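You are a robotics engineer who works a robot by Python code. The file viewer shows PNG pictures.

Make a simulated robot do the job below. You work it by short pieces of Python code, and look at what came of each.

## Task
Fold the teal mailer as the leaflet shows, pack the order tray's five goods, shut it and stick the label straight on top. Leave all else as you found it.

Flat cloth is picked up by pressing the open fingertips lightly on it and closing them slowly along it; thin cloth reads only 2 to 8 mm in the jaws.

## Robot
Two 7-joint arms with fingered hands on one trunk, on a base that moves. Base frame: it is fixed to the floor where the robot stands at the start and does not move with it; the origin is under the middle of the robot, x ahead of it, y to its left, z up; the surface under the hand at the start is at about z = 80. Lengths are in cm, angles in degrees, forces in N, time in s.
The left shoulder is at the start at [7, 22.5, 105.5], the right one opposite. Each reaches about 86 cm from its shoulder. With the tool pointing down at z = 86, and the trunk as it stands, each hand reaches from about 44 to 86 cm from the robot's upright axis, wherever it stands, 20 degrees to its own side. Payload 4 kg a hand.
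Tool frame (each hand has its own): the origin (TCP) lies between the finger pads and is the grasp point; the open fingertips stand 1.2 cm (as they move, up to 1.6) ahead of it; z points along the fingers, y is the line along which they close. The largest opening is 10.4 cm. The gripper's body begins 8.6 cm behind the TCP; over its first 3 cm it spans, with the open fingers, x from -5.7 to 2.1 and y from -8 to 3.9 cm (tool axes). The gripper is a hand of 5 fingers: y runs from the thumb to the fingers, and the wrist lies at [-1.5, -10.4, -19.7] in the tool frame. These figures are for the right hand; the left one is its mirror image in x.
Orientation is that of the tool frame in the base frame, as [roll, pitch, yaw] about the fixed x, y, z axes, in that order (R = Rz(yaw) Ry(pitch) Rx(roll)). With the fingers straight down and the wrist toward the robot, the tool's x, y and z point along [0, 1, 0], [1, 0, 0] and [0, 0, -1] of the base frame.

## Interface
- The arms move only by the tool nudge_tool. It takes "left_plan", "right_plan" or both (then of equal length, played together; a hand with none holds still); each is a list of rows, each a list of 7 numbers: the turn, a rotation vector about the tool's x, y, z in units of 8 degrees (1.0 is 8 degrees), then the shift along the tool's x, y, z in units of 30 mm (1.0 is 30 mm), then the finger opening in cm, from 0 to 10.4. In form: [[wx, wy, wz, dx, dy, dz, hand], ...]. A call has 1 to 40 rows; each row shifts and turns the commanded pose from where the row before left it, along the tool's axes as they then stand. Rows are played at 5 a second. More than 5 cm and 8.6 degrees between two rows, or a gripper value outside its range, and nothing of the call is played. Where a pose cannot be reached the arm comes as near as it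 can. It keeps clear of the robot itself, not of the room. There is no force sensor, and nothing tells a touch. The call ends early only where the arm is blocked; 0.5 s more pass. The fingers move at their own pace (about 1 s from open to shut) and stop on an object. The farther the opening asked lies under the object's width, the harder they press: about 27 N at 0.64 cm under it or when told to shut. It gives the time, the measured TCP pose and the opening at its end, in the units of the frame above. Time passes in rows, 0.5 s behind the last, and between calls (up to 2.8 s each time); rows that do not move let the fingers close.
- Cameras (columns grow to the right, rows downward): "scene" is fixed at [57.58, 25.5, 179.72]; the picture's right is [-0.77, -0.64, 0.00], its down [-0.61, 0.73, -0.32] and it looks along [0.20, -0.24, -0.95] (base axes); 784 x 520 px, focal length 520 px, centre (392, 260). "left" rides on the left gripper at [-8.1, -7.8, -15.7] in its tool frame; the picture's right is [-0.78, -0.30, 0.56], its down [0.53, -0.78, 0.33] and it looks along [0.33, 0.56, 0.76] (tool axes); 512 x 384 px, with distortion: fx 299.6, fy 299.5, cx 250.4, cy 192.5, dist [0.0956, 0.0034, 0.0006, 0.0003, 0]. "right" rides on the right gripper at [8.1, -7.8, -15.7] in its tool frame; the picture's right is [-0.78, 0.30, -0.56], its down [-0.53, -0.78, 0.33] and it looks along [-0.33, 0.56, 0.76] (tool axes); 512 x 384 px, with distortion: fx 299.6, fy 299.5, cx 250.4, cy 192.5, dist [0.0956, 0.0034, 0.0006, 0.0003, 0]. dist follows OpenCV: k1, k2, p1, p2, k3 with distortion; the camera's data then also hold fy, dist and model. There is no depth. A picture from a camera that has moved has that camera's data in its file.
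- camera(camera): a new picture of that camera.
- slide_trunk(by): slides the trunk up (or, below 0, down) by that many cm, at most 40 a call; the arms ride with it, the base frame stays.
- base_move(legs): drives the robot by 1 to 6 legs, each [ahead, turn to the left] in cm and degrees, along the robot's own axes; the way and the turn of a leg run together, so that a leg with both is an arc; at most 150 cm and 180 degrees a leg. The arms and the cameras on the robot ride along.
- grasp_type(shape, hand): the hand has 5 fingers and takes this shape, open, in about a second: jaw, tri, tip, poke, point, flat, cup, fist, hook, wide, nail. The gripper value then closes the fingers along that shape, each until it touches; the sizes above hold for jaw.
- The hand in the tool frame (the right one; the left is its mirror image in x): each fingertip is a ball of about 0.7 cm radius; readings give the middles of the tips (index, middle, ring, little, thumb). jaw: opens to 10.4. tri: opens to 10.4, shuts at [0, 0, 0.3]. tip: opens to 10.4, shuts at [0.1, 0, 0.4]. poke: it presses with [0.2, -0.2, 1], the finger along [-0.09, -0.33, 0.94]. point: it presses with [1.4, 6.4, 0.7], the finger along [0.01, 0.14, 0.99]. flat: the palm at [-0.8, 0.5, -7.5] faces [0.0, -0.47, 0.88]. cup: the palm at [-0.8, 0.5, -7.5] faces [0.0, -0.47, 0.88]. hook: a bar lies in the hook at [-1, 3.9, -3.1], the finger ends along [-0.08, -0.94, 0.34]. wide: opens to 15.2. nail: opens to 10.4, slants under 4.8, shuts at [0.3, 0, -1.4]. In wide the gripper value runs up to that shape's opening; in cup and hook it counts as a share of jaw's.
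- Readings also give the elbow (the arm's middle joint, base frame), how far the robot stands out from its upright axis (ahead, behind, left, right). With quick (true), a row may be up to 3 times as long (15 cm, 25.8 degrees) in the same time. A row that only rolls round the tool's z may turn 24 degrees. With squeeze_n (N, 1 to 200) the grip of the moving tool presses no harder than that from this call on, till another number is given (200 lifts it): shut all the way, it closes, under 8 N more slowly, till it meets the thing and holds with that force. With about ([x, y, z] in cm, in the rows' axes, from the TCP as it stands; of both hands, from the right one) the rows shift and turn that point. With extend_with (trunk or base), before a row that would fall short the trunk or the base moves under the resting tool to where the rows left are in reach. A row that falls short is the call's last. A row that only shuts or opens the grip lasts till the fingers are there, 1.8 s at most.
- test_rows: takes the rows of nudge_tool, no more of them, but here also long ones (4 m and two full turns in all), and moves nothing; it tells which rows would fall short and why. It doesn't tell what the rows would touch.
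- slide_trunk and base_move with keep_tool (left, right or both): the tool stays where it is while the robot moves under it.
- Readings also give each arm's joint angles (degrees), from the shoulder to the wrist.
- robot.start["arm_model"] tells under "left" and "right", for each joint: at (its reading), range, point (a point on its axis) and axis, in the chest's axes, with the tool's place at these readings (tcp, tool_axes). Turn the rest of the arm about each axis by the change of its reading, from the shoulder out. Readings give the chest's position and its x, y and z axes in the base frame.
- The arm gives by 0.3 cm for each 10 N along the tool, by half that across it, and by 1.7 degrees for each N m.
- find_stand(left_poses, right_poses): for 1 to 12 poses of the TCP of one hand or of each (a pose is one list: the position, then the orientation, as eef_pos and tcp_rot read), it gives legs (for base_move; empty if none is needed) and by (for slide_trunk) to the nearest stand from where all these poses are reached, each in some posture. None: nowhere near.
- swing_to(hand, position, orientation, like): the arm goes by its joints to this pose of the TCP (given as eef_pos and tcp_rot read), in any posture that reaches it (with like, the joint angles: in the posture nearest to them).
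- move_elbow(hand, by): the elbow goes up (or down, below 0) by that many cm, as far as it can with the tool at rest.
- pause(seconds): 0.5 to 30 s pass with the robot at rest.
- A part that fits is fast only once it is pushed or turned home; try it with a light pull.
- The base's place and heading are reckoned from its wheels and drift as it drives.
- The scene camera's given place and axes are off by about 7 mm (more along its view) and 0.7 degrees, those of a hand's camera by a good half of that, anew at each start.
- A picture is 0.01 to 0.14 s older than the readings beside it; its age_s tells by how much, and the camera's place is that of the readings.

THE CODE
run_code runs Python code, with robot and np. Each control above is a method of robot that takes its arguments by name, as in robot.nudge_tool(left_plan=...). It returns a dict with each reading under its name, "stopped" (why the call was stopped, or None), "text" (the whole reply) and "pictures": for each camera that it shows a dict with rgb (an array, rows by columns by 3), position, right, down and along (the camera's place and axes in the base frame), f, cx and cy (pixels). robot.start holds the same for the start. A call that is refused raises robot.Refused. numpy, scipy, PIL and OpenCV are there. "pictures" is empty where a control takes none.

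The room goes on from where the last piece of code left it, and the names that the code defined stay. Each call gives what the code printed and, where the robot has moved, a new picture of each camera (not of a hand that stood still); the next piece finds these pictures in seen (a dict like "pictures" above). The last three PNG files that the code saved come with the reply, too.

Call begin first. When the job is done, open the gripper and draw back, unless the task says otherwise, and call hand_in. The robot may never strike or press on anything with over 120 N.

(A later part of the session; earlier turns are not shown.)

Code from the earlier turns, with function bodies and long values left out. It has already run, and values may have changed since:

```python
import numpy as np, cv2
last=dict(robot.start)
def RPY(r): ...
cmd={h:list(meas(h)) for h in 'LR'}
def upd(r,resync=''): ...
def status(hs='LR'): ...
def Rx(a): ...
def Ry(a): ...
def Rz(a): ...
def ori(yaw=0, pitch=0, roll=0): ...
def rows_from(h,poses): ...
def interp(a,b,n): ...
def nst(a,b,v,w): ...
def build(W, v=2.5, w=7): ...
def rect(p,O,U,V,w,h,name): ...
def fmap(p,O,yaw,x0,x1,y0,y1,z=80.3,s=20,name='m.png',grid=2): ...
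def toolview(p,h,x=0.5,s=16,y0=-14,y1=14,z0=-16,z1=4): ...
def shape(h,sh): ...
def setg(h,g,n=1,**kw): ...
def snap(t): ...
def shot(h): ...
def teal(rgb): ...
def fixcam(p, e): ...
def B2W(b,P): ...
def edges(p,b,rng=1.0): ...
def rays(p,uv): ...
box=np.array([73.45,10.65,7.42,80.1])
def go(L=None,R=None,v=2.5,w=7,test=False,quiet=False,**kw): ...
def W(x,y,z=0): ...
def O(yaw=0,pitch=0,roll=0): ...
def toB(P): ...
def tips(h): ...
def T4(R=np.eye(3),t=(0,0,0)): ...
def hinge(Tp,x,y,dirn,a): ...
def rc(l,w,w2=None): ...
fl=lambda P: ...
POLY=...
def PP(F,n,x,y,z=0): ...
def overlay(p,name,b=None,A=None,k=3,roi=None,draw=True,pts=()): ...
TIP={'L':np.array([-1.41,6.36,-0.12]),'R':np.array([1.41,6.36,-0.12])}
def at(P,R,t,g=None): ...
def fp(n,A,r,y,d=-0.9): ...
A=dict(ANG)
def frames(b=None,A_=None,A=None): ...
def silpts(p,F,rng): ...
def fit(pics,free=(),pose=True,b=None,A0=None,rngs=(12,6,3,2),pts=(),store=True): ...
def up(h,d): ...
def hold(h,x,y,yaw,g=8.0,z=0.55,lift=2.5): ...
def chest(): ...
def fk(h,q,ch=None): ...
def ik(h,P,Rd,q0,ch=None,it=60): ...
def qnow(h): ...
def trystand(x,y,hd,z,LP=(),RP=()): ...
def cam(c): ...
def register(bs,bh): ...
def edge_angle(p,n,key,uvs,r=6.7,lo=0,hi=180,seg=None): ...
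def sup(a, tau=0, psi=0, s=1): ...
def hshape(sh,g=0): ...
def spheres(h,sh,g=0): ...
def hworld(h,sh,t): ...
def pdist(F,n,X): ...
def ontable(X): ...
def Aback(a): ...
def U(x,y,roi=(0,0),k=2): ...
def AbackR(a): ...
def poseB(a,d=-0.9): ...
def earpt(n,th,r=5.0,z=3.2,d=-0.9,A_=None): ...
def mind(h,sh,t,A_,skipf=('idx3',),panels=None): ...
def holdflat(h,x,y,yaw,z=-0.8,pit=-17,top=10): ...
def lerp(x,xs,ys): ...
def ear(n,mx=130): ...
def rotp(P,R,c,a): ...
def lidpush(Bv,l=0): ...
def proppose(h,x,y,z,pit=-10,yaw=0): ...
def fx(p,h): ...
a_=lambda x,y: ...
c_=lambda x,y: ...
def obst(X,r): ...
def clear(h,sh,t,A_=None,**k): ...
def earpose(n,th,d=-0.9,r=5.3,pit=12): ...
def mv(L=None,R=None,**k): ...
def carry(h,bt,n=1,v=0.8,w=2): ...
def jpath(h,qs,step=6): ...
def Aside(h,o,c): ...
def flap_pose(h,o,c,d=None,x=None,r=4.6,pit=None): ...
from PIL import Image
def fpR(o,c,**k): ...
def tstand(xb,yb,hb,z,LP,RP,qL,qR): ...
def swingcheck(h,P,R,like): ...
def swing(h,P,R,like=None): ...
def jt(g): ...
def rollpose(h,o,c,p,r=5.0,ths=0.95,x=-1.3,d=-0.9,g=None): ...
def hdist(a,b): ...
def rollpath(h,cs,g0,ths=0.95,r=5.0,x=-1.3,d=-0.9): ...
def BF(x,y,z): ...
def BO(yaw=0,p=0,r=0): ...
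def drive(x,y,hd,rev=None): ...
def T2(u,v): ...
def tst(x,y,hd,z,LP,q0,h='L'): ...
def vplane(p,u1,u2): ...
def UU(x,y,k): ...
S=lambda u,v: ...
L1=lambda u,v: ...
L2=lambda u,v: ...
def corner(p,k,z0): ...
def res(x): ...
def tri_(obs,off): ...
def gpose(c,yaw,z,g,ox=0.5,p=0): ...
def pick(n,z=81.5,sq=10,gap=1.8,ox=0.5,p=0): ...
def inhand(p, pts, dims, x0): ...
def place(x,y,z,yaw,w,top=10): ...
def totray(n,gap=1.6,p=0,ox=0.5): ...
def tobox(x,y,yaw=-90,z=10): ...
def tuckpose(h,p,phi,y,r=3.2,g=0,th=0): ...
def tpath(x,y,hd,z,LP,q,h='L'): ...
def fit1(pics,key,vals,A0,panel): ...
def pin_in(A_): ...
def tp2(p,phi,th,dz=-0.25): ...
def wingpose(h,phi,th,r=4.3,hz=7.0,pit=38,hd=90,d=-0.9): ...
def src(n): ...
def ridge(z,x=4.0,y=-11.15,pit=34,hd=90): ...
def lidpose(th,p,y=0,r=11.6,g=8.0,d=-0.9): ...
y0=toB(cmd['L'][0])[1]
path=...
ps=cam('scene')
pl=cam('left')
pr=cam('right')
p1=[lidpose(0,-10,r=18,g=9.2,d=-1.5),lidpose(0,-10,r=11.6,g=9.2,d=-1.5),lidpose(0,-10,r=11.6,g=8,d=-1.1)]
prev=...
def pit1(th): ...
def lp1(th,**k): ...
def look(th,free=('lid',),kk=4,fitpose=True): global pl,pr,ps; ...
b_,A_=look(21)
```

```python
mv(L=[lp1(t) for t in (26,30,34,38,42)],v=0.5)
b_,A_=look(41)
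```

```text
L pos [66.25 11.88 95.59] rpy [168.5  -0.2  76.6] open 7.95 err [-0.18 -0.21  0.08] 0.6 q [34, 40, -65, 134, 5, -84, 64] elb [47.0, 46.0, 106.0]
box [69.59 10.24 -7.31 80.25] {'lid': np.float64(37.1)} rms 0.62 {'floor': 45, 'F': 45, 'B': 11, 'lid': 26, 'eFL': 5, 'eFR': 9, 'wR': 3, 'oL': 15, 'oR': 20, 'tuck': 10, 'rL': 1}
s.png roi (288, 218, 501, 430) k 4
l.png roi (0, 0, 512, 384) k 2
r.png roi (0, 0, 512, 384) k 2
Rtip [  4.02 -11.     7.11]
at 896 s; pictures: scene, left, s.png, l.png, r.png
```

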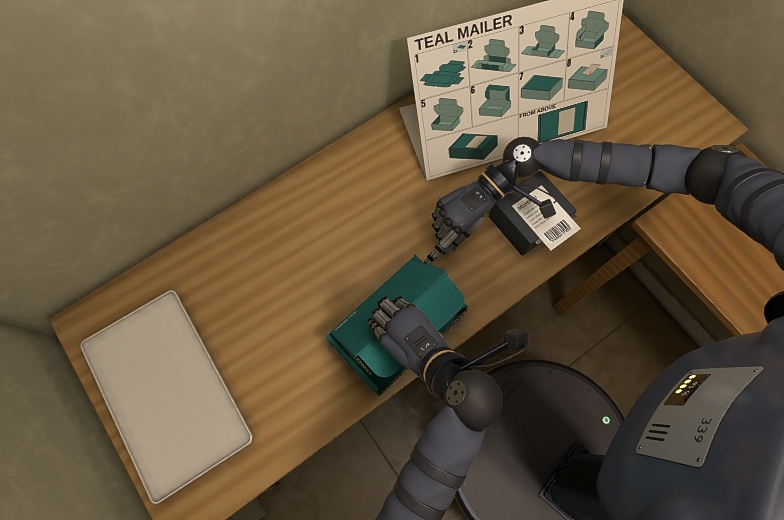

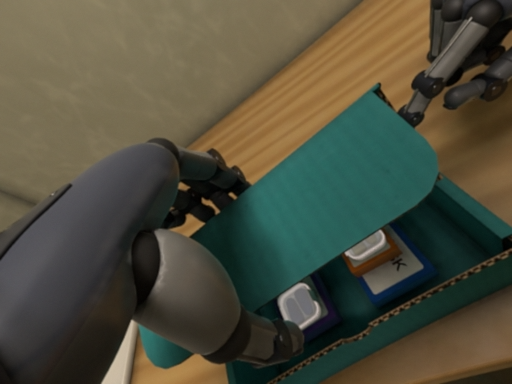

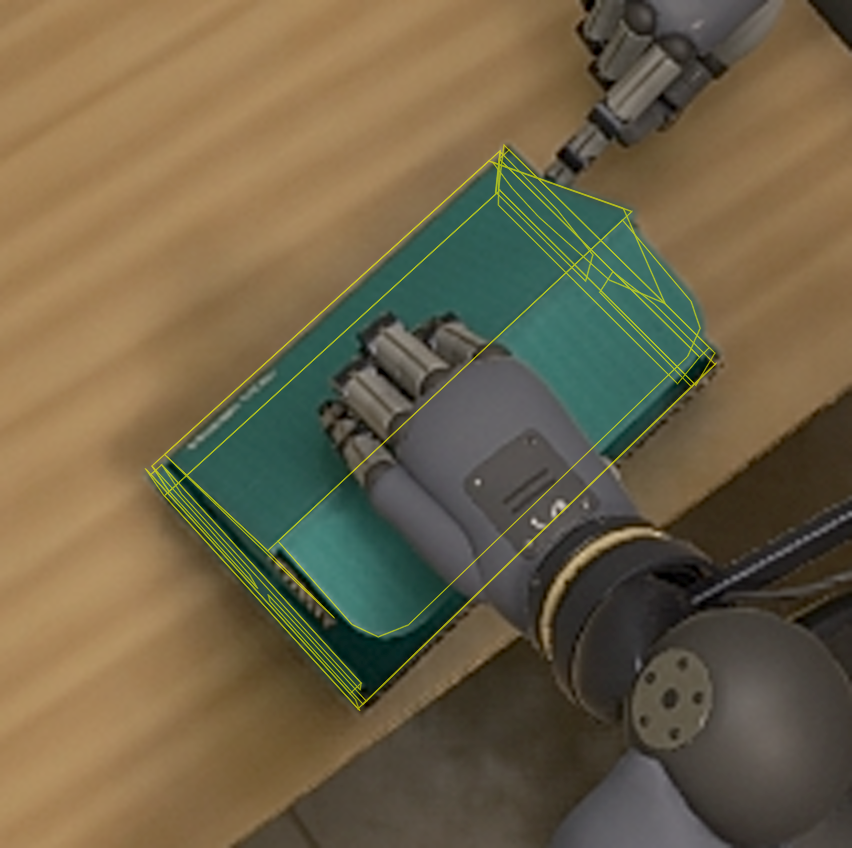

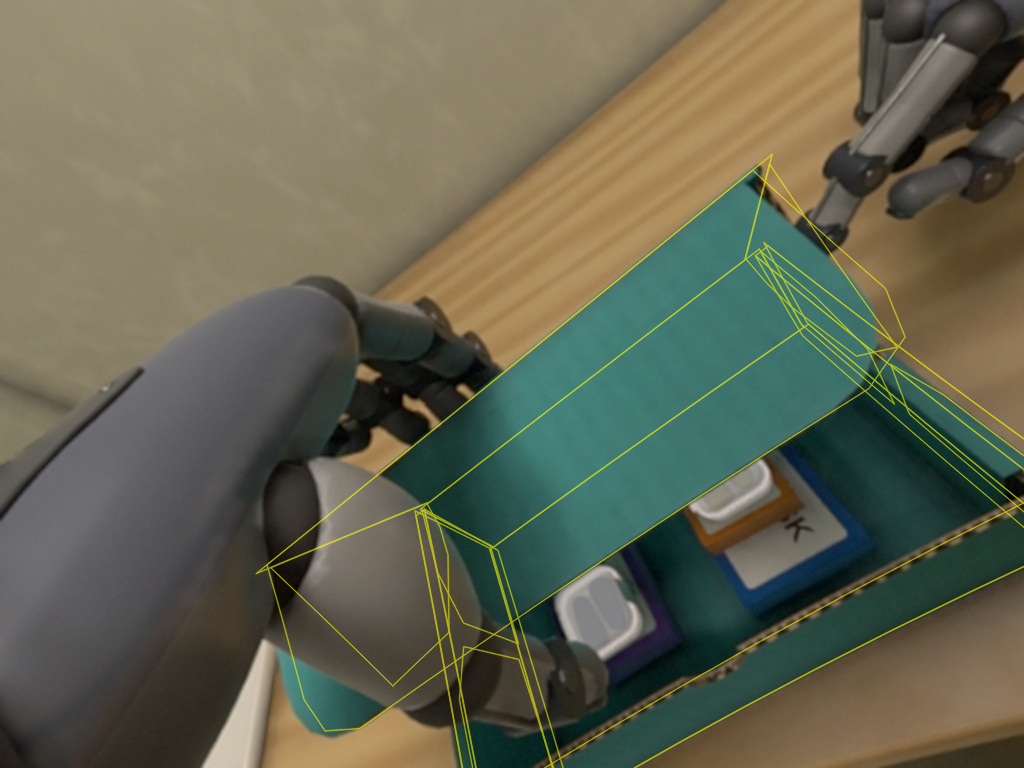

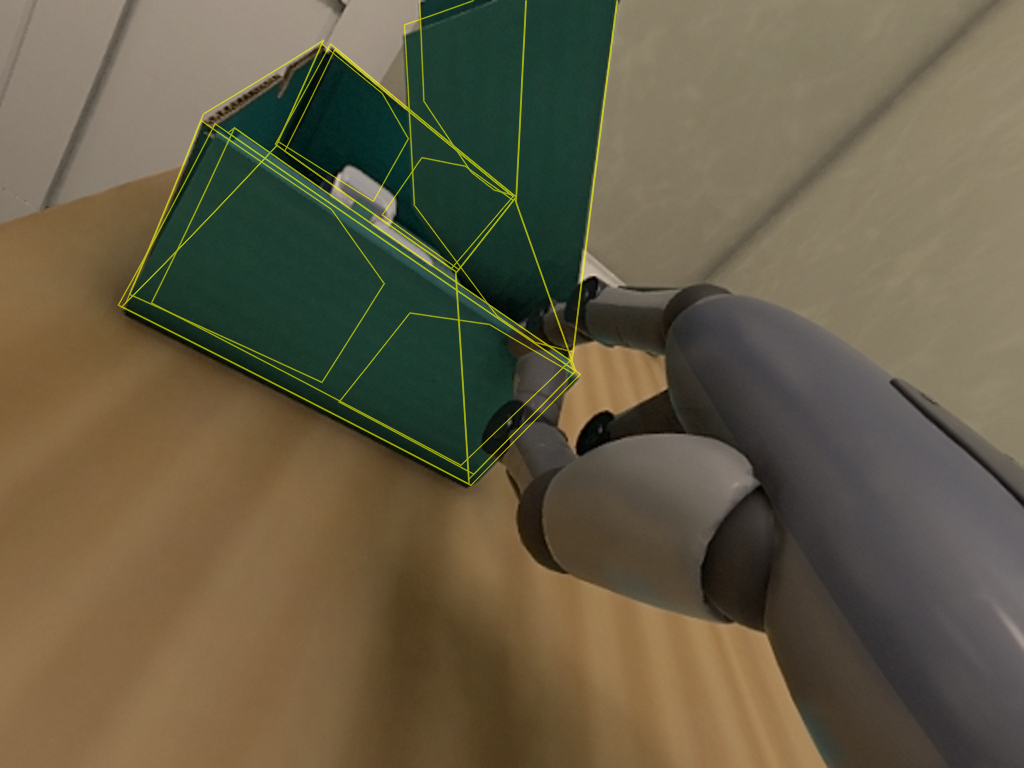

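```python
box0=box.copy()
F=frames(b_,A_)
tl=(tips('L')-F['lid'][:3,3])@F['lid'][:3,:3]; print('L tips in lid frame',np.round(tl,2))
print(last['left_fingertips'])
tr=(tips('R')[0]-F['floor'][:3,3])@F['floor'][:3,:3]; print('R tip in box',np.round(tr,2)); status()
for n in ('floor',):
    for q in POLY[n]:
        P=PP(F,n,*q); print(np.round(P,1),'edge dist %.1f'%((P[0]-(59.9+0.25*(P[1]-10)))*0.97))
overlay(ps,'s.png',b=b_,A=A_,k=10,roi=(320,320,410,400),draw=False)
overlay(pl,'l.png',b=b_,A=A_,k=6,roi=(360,70,512,260),draw=False)
overlay(pr,'r.png',b=b_,A=A_,k=6,roi=(170,60,330,220),draw=False)
```

```text
L tips in lid frame [[10.87  0.09 -0.85]
 [10.84  1.81 -1.07]
 [10.91  3.46 -1.46]
 [12.24  4.91 -2.13]
 [14.82  1.74  7.6 ]]
[[-0.62, 4.69, 0.37], [1.12, 4.72, 0.27], [2.79, 4.87, 0.01], [4.2, 4.75, -1.5], [0.05, -4.76, 0.39]]
R tip in box [  4.07 -11.44   7.11]
L pos [66.25 11.88 95.59] rpy [168.5  -0.2  76.6] open 7.95 err [-0.18 -0.21  0.08] 0.6 q [34, 40, -65, 134, 5, -84, 64] elb [47.0, 46.0, 106.0]
R pos [72.39 -7.26 84.23] rpy [150.6  -0.3 167.1] open 9.63 err [0.17 0.06 0.69] 1.4 q [29, 38, -49, 78, 118, -49, -87] elb [42.0, -38.0, 105.0]
[61.4 -0.  80.2] edge dist 3.9
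[75.  -1.8 80.2] edge dist 17.5
[77.8 20.5 80.2] edge dist 14.8
[64.2 22.3 80.2] edge dist 1.2
s.png roi (320, 320, 410, 400) k 10
l.png roi (360, 70, 512, 260) k 6
r.png roi (170, 60, 330, 220) k 6
at 896 s; pictures: s.png, l.png, r.png
```

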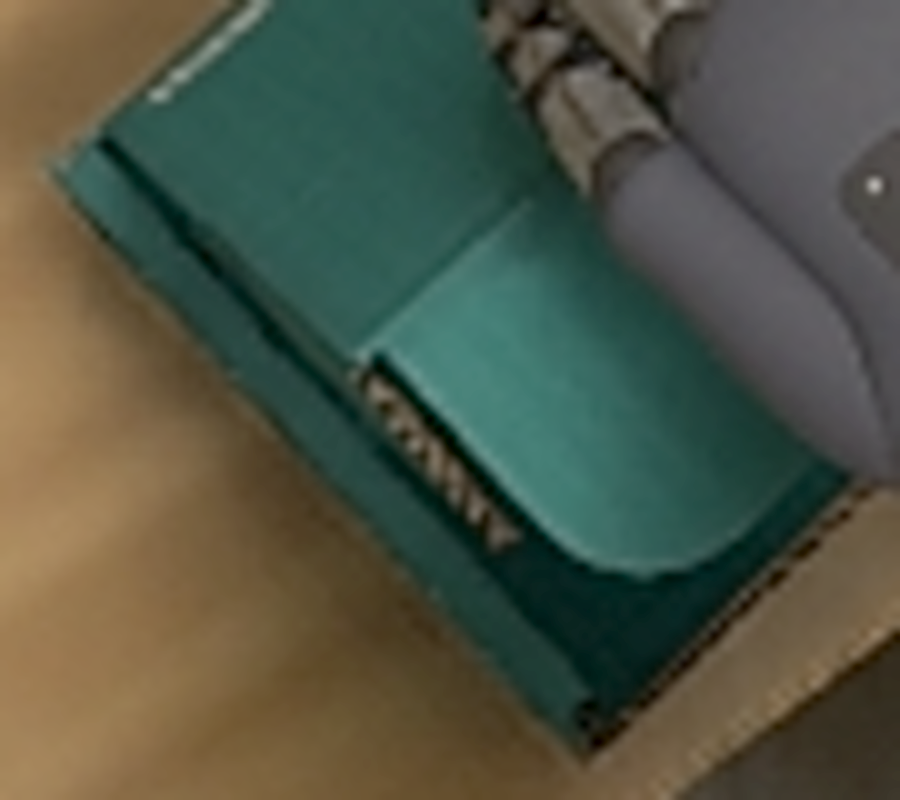

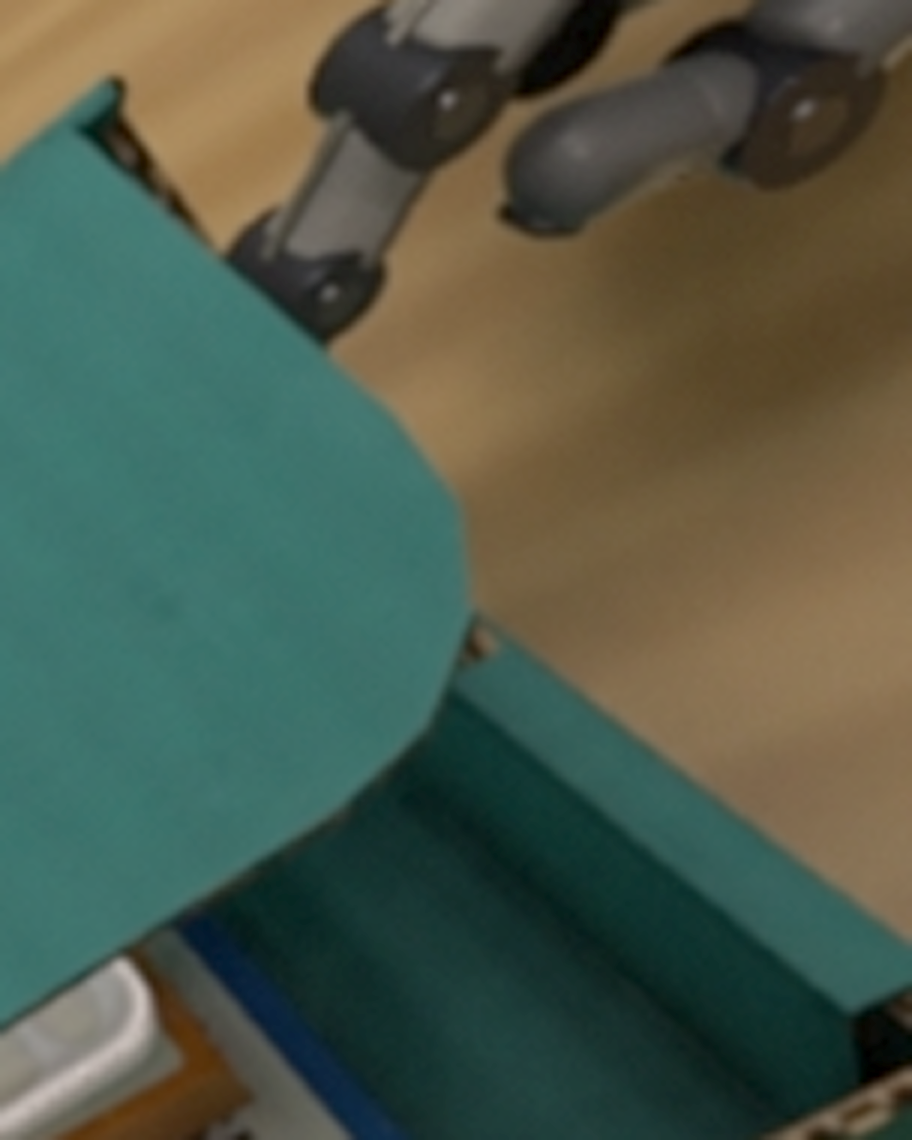

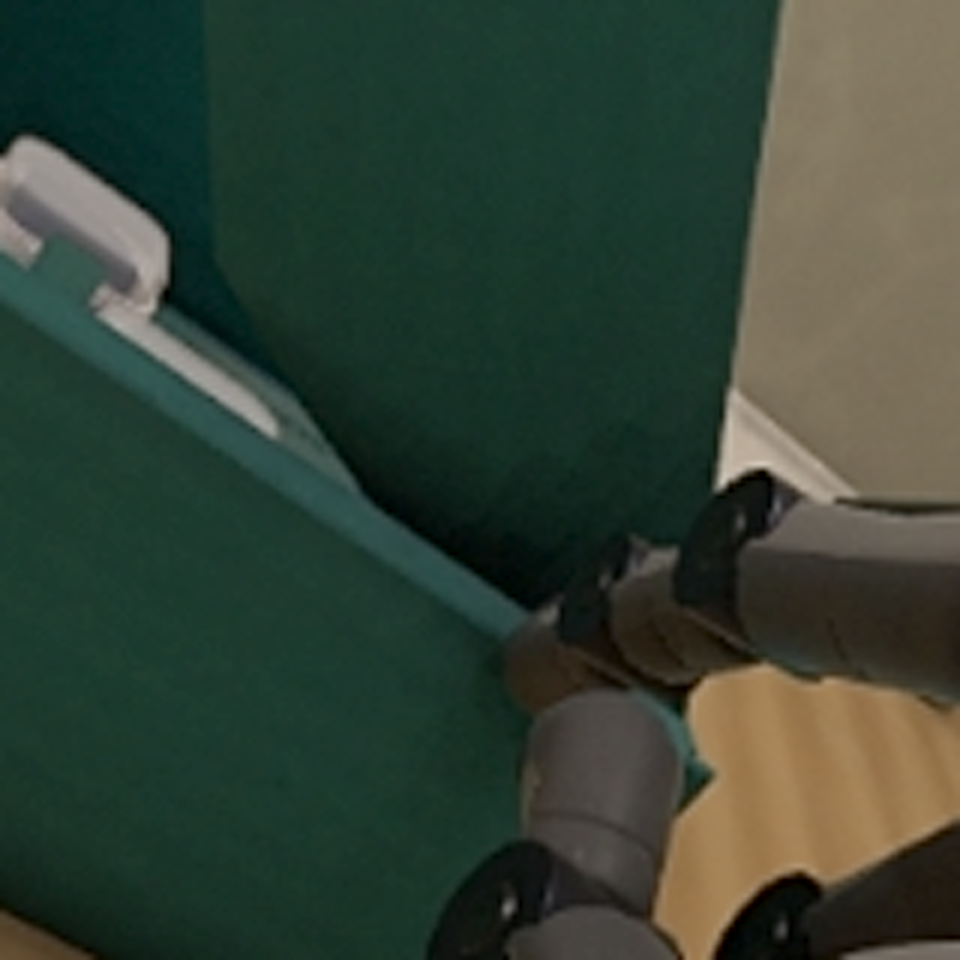

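```python
box[:]=b_; A['lid']=37
def lidf(th,r,p,y=0.1,g=8,yaw=-3):
    return at(fp('lid',{**A,'lid':th},r,y,-0.88),O(yaw,p),[-0.62,jt(g)[0][1],0.37],g)
print(np.round(toB(cmd['L'][0]),2), np.round(toB(lidf(37,10.87,11,yaw=-5.8)[0]),2))
mv(L=[lidf(41,10.6,12,yaw=-5),lidf(46,10.3,14,yaw=-4)],v=0.4)
b_,A_=look(46)
def rep():
    F=frames(b_,A_)
    tl=(tips('L')-F['lid'][:3,3])@F['lid'][:3,:3]; print('L tips in lid frame',np.round(tl[:3],2).tolist())
    tt=(tips('L')[4]-F['tuck'][:3,3])@F['tuck'][:3,:3]; print('thumb in tuck frame',np.round(tt,2))
    tr=(tips('R')[0]-F['floor'][:3,3])@F['floor'][:3,:3]; print('R tip in box',np.round(tr,2))
    print('edge',[round((PP(F,'floor',*q)[0]-(59.9+0.25*(PP(F,'floor',*q)[1]-10)))*0.97,1) for q in POLY['floor']])
rep()
```

```text
[-3.37  1.43 15.26] [-3.5   1.19 15.41]
L pos [65.07 11.86 94.26] rpy [165.8  -0.2  78.7] open 7.95 err [-0.22  0.02  0.26] 0.3 q [30, 40, -68, 135, -4, -84, 67] elb [45.0, 46.0, 105.0]
box [69.63 10.33 -7.75 80.25] {'lid': np.float64(45.9)} rms 0.72 {'floor': 39, 'F': 25, 'B': 10, 'lid': 26, 'eFL': 5, 'wR': 6, 'oL': 22, 'rL': 7, 'oR': 19, 'tuck': 12, 'rR': 4, 'eFR': 3}
s.png roi (288, 219, 501, 430) k 4
l.png roi (0, 0, 512, 384) k 2
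r.png roi (0, 0, 512, 384) k 2
Rtip [  4.09 -11.47   7.16]
L tips in lid frame [[10.68, -0.01, -0.88], [10.68, 1.73, -1.03], [10.75, 3.39, -1.37]]
thumb in tuck frame [7.47 1.24 0.04]
R tip in box [  4.15 -11.53   7.16]
edge [np.float64(3.8), np.float64(17.4), np.float64(14.9), np.float64(1.3)]
at 898 s; pictures: scene, right, left, s.png, l.png, r.png
```

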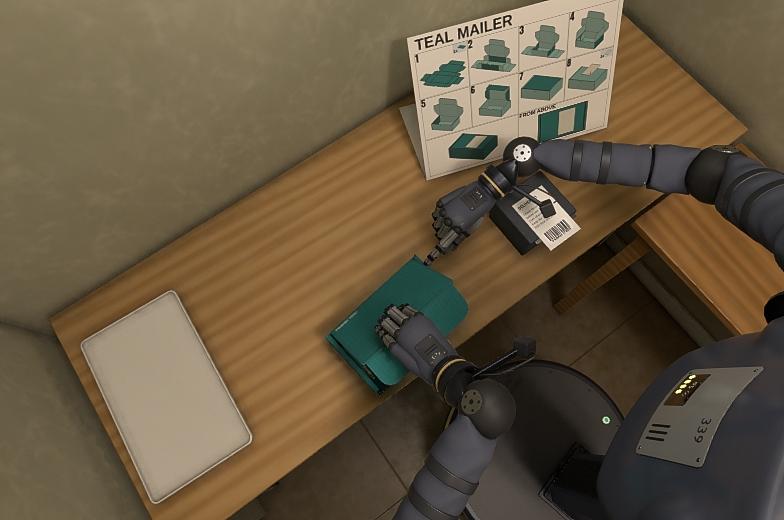

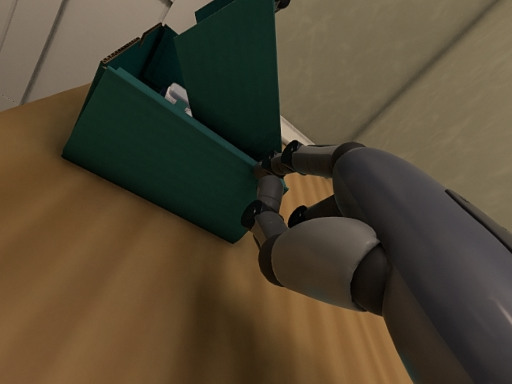

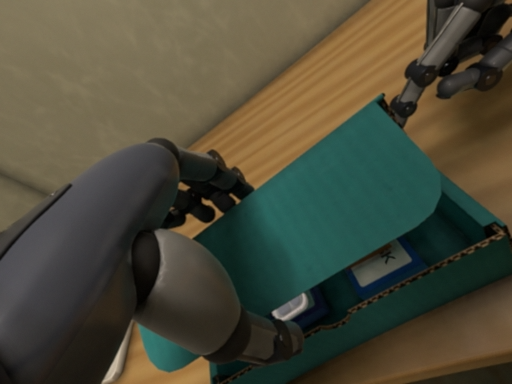

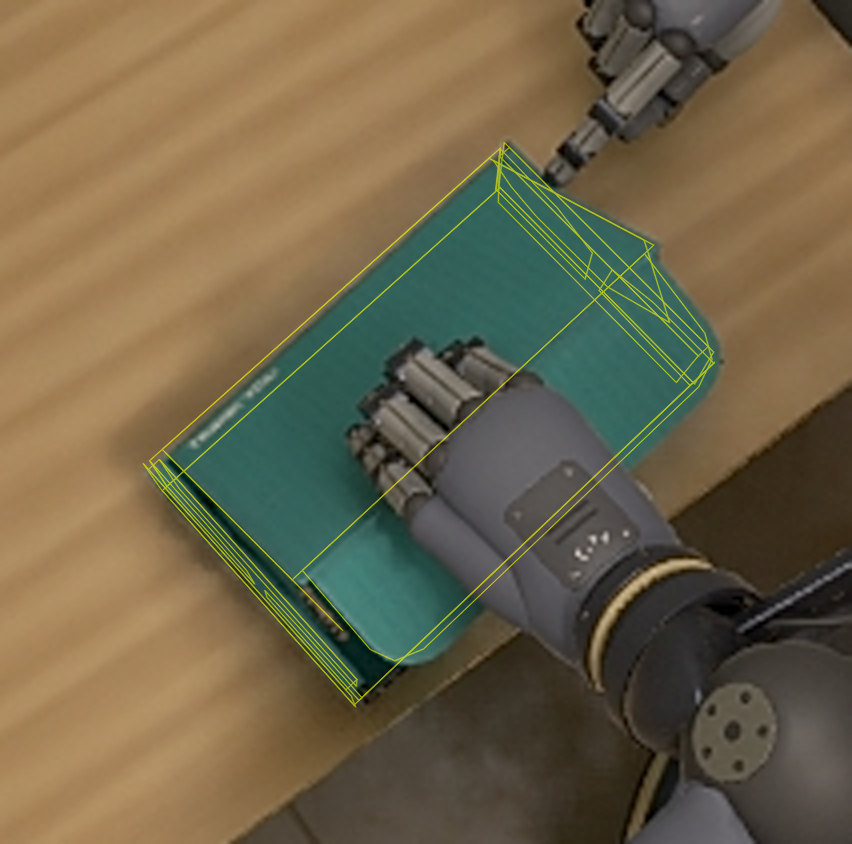

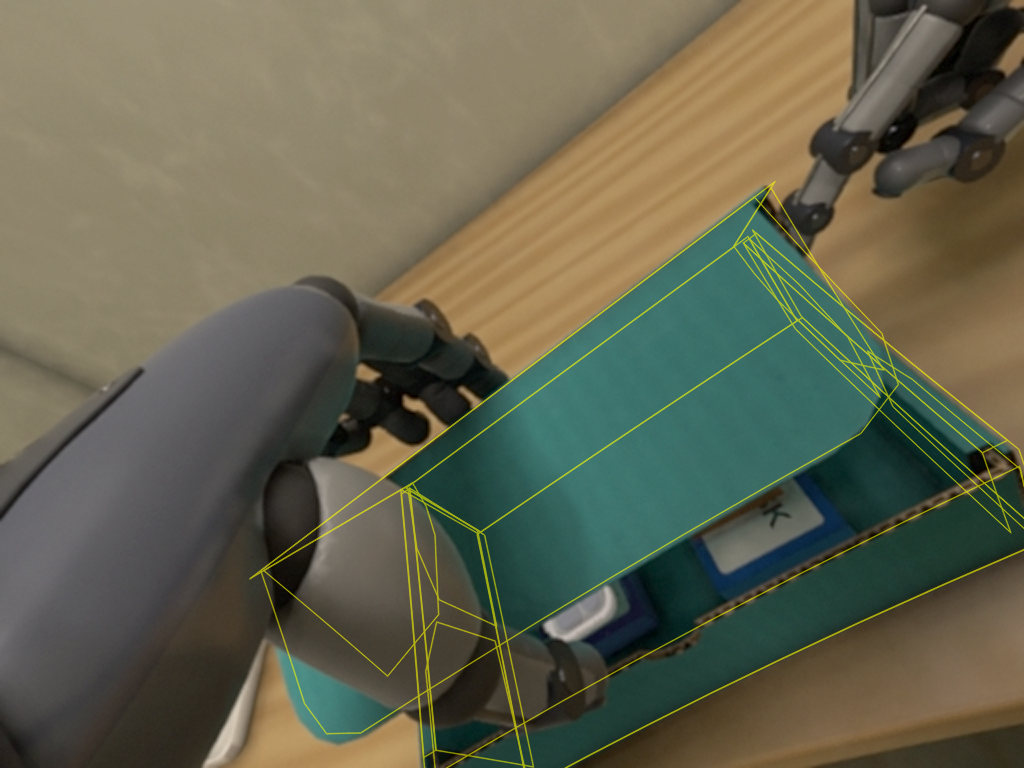

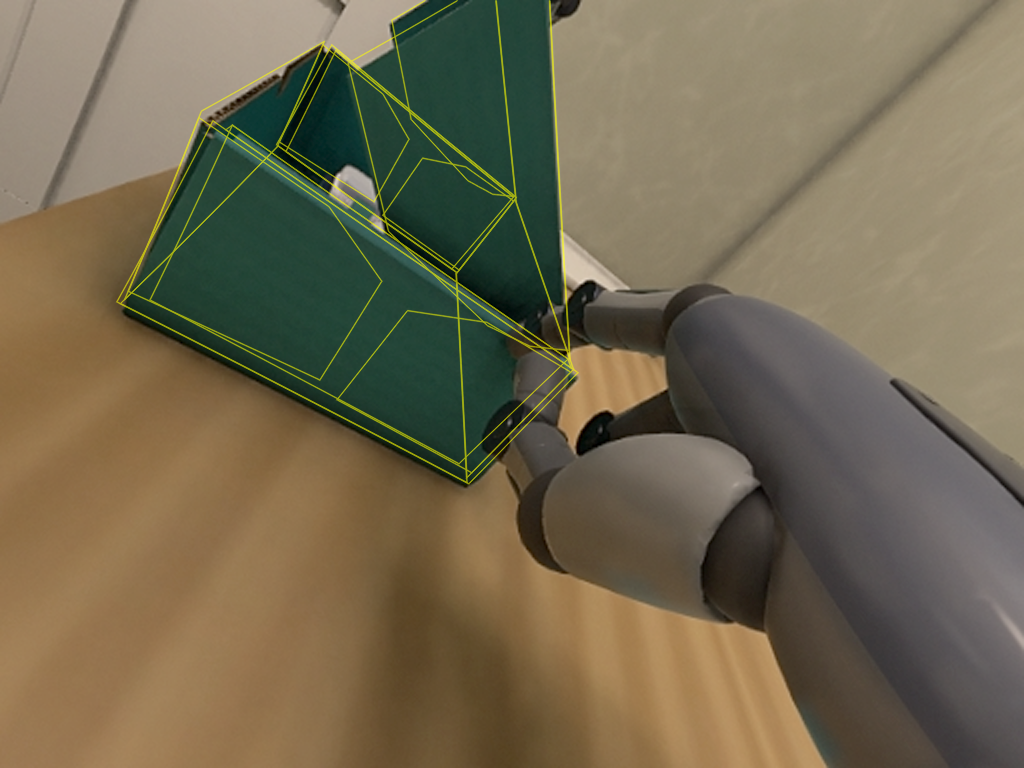

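```python
P2=[lidf(th,r,p,yaw=-4) for th,r,p in ((51,10.3,16),(56,10.25,18),(61,10.2,20),(66,10.2,22),(71,10.15,24),(76,10.1,26))]
for t,th in zip(P2,(51,56,61,66,71,76)): print(th,mind('L','jaw',t,{**A,'lid':th},skipf=('idx3','mid3','ring3')))
mv(L=P2[:3],v=0.5)
b_,A_=look(61); rep()
```

```text
51 (np.float64(0.2), 'tuck:th2')
56 (np.float64(0.2), 'tuck:th2')
61 (np.float64(0.3), 'tuck:th2')
66 (np.float64(0.7), 'tuck:th2')
71 (np.float64(1.0), 'tuck:th2')
76 (np.float64(1.1), 'lid:idx2')
L pos [63.46 11.95 91.66] rpy [159.8  -0.1  78.8] open 8.02 err [-0.24 -0.09  0.21] 0.2 q [24, 42, -73, 134, -19, -79, 73] elb [42.0, 47.0, 104.0]
box [69.52 10.26 -7.81 80.25] {'lid': np.float64(60.5)} rms 0.62 {'floor': 36, 'F': 23, 'B': 38, 'lid': 41, 'eFL': 8, 'wR': 4, 'oL': 18, 'rL': 2, 'oR': 16, 'rR': 2, 'wL': 1, 'eFR': 1}
s.png roi (289, 219, 503, 430) k 4
l.png roi (0, 0, 512, 384) k 2
r.png roi (0, 0, 512, 384) k 2
Rtip [  4.07 -11.47   7.12]
L tips in lid frame [[10.47, -0.04, -0.9], [10.35, 1.61, -0.96], [10.45, 3.36, -1.37]]
thumb in tuck frame [ 6.95  1.16 -1.09]
R tip in box [  4.24 -11.45   7.12]
edge [np.float64(3.7), np.float64(17.3), np.float64(14.9), np.float64(1.2)]
at 900 s; pictures: scene, left, s.png, l.png, r.png
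```

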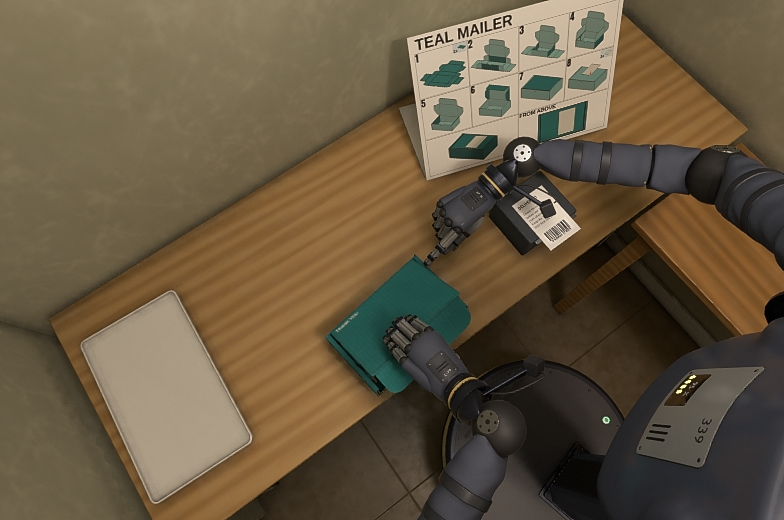

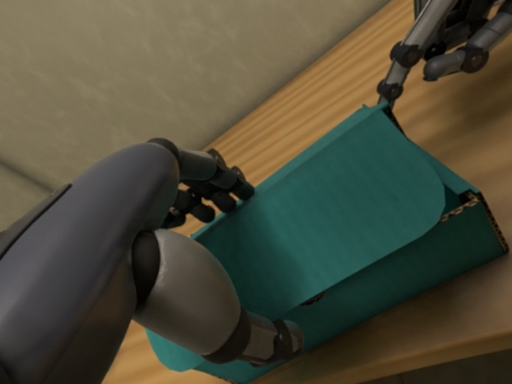

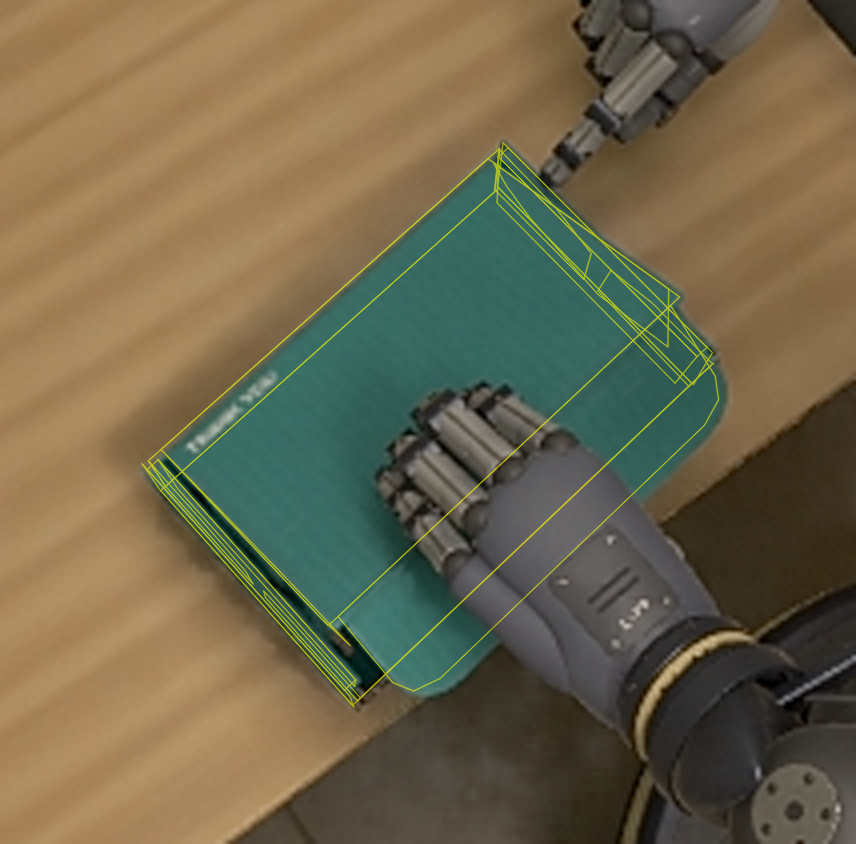

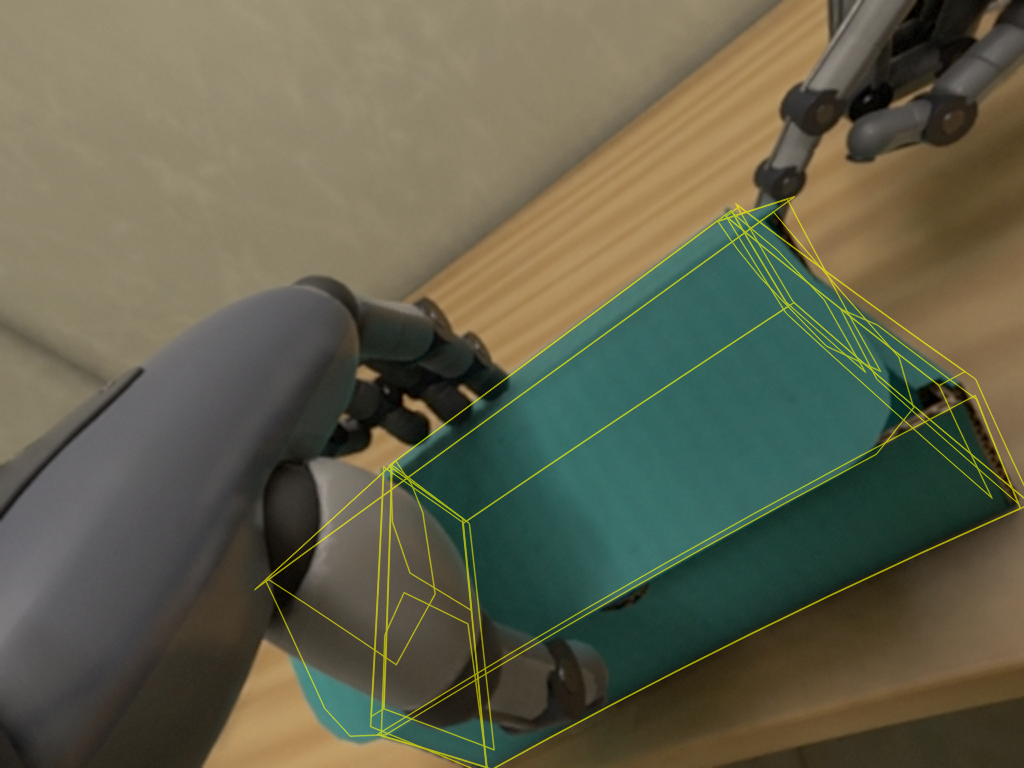

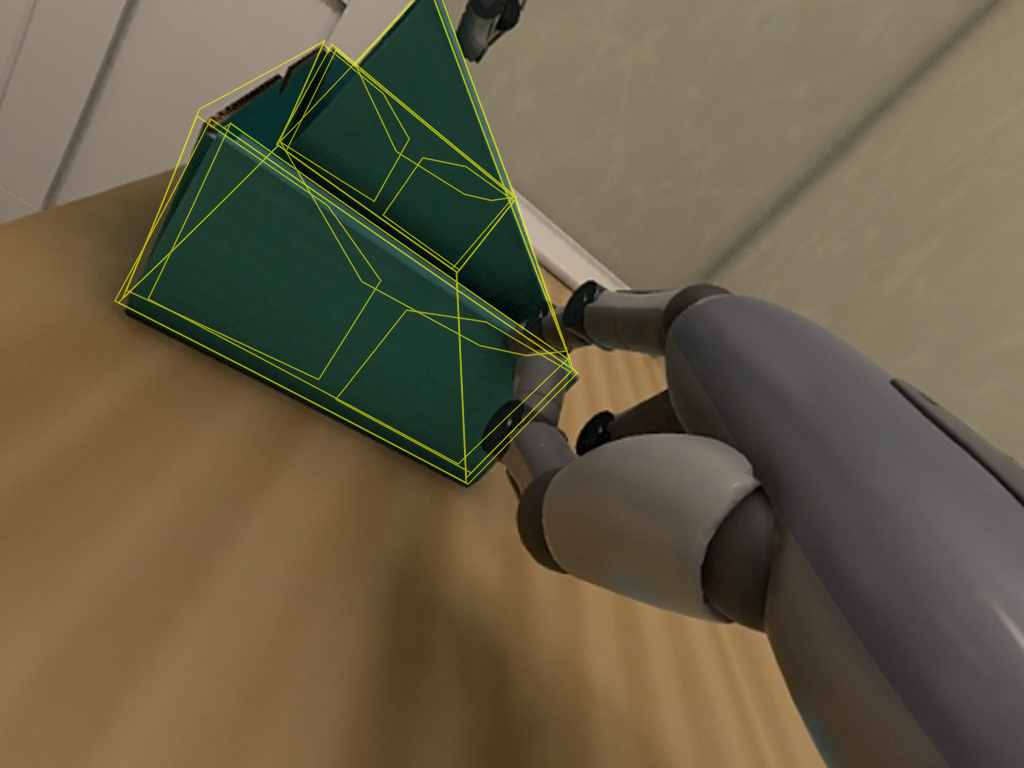

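```python
pr_old=pr
mv(L=P2[3:],v=0.5)
b_,A_=look(76,free=('lid','tuck','F')); rep()
a=overlay(pr_old,None,k=5,roi=(40,10,200,170),draw=False); b=overlay(pr,None,k=5,roi=(40,10,200,170),draw=False)
Image.fromarray(np.hstack([a,b])).save('r.png')
```

```text
L pos [62.42 12.14 88.74] rpy [153.9   0.   78.8] open 7.88 err [-0.34 -0.01  0.17] 0.1 q [18, 42, -76, 129, -35, -73, 80] elb [40.0, 47.0, 103.0]
box [69.35 10.28 -7.2  80.25] {'lid': np.float64(77.2), 'tuck': np.float64(68.2), 'F': np.float64(87.6)} rms 0.34 {'floor': 34, 'B': 37, 'lid': 36, 'tuck': 2, 'eFR': 1, 'oL': 16, 'oR': 15, 'rR': 5, 'F': 12, 'wR': 1}
s.png roi (289, 219, 502, 431) k 4
l.png roi (0, 0, 512, 384) k 2
r.png roi (0, 0, 512, 384) k 2
Rtip [  4.08 -11.44   7.13]
L tips in lid frame [[10.22, 0.05, -1.24], [10.07, 1.71, -1.27], [10.08, 3.45, -1.68]]
thumb in tuck frame [ 5.91  1.31 -2.02]
R tip in box [  4.3  -11.46   7.13]
edge [np.float64(3.6), np.float64(17.2), np.float64(14.6), np.float64(1.0)]
None roi (40, 10, 200, 170) k 5
None roi (40, 10, 200, 170) k 5
at 903 s; pictures: scene, right, left, s.png, l.png, r.png
```

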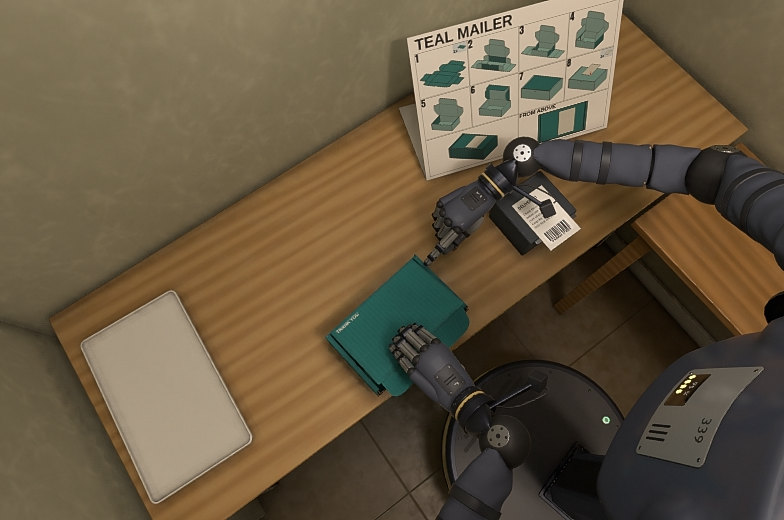

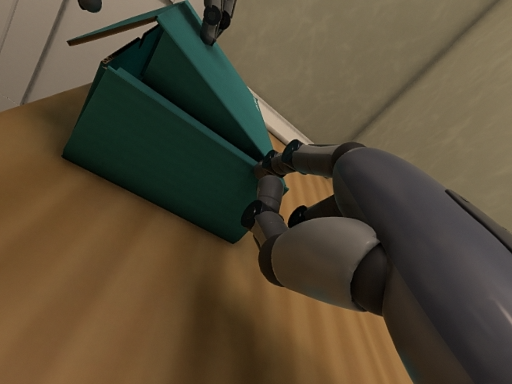

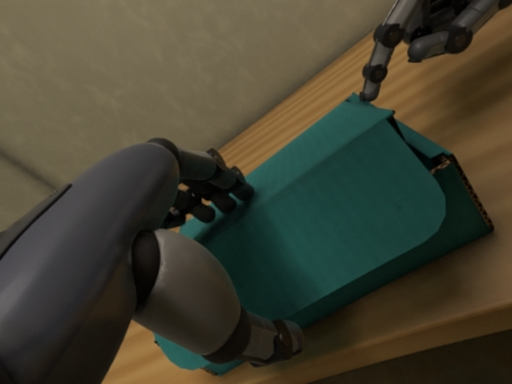

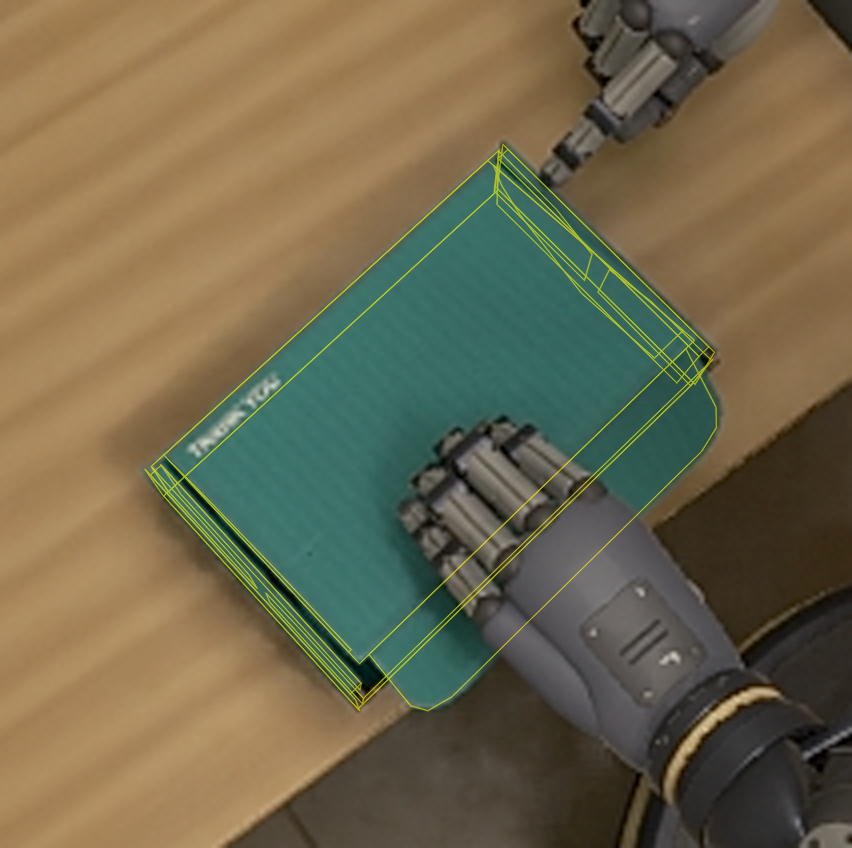

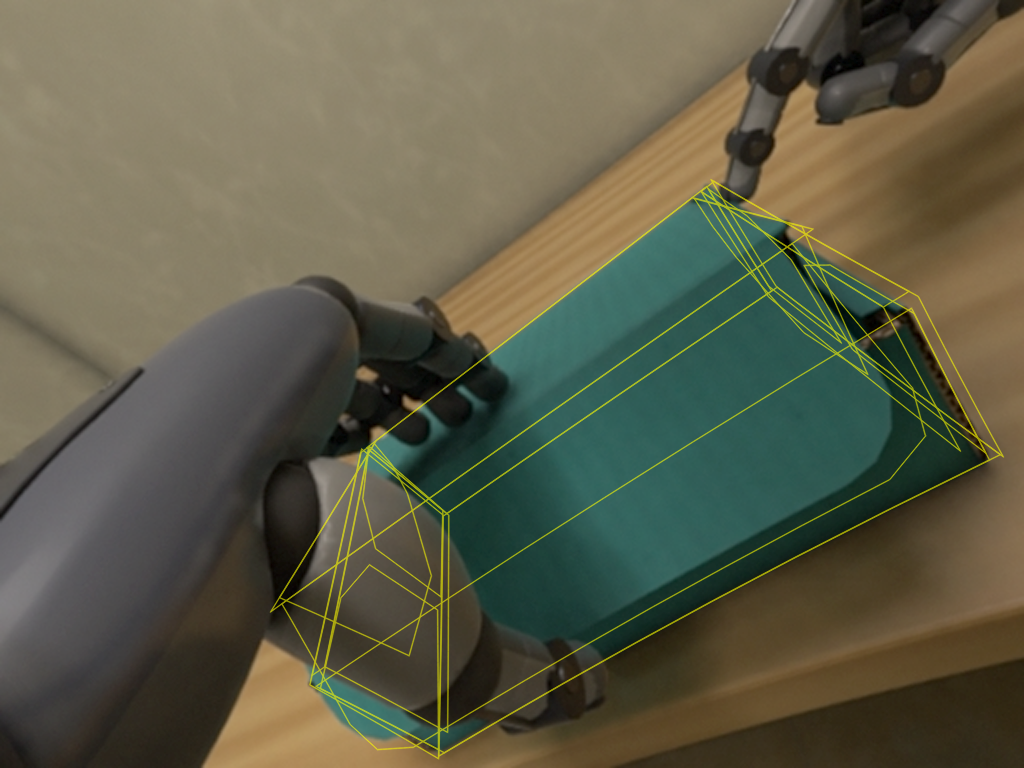

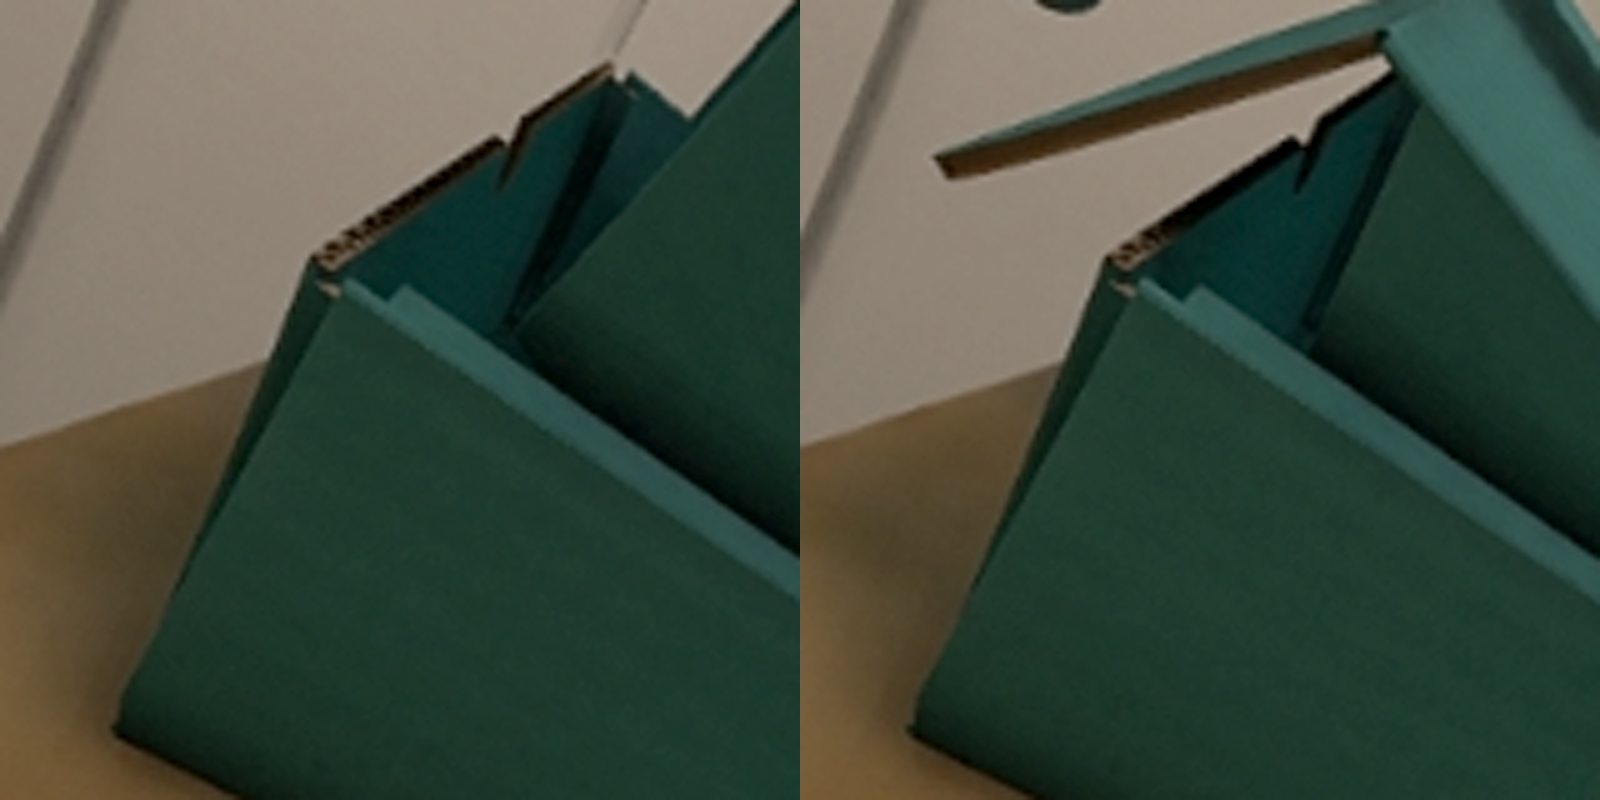

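```python
box[:3]=[69.5,10.27,-7.4]; A.update(lid=75,tuck=70)
overlay(pr,'r.png',A=A,k=4,roi=(40,0,300,250)); 
def stopR(x=7.8,y=0,z=5.2,hd=105,pit=35,roll=0): return at(W(x,y,z),O(hd,pit,roll),TIP['R'])
for hd in (95,105,115):
  for pit in (20,35):
    for y in (0,-3):
        t=stopR(hd=hd,pit=pit,y=y); q,e,pts=ik('R',t[0],t[1],qnow('R'))
        nm,X,r=hworld('R','point',t); d1,d2=obst(X,r)
        print(hd,pit,y,mind('R','point',t,{**A,'lid':55}),'disp %.1f leaf %.1f tab %.1f'%(d1.min(),d2.min(),(X[:,2]-r).min()-80),'err %.1f'%e,np.round(q).astype(int))
```

```text
r.png roi (40, 0, 300, 250) k 4
95 20 0 (np.float64(-0.0), 'B:th2') disp 10.9 leaf 11.4 tab 4.9 err 0.0 [ 47  17 -61  56 108 -56 -83]
95 20 -3 (np.float64(-0.0), 'B:th2') disp 8.8 leaf 10.2 tab 4.9 err 0.0 [ 46  21 -60  58 109 -57 -84]
95 35 0 (np.float64(-0.0), 'B:th2') disp 6.3 leaf 7.1 tab 3.6 err 0.0 [  43   11  -51   39  121  -64 -105]
95 35 -3 (np.float64(-0.0), 'B:th2') disp 3.7 leaf 6.0 tab 3.6 err 0.0 [  42   15  -50   42  121  -66 -105]
105 20 0 (np.float64(0.2), 'lid:idx2') disp 10.8 leaf 9.4 tab 4.9 err 0.0 [ 53   9 -61  37 111 -69 -97]
105 20 -3 (np.float64(0.2), 'lid:idx2') disp 8.7 leaf 7.8 tab 4.9 err 0.0 [ 52  13 -60  41 111 -70 -97]
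105 35 0 (np.float64(0.2), 'B:idx2') disp 6.3 leaf 4.6 tab 3.6 err 0.8 [  53    0  -53   12  122  -79 -118]
105 35 -3 (np.float64(0.2), 'B:idx2') disp 3.8 leaf 3.2 tab 3.6 err 0.5 [  55    1  -53    7  122  -83 -121]
115 20 0 (np.float64(0.3), 'lid:idx2') disp 11.6 leaf 8.9 tab 4.9 err 0.8 [  60   -3  -61   11  112  -80 -113]
115 20 -3 (np.float64(0.3), 'lid:idx2') disp 9.7 leaf 6.6 tab 4.9 err 0.4 [  61   -2  -61    7  112  -84 -116]
115 35 0 (np.float64(0.4), 'B:idx2') disp 8.0 leaf 4.1 tab 3.6 err 3.4 [  54    3  -60   20  124  -79 -116]
115 35 -3 (np.float64(0.4), 'B:idx2') disp 5.9 leaf 1.6 tab 3.6 err 2.9 [  55    2  -57   13  121  -84 -120]
at 903 s; pictures: r.png
```

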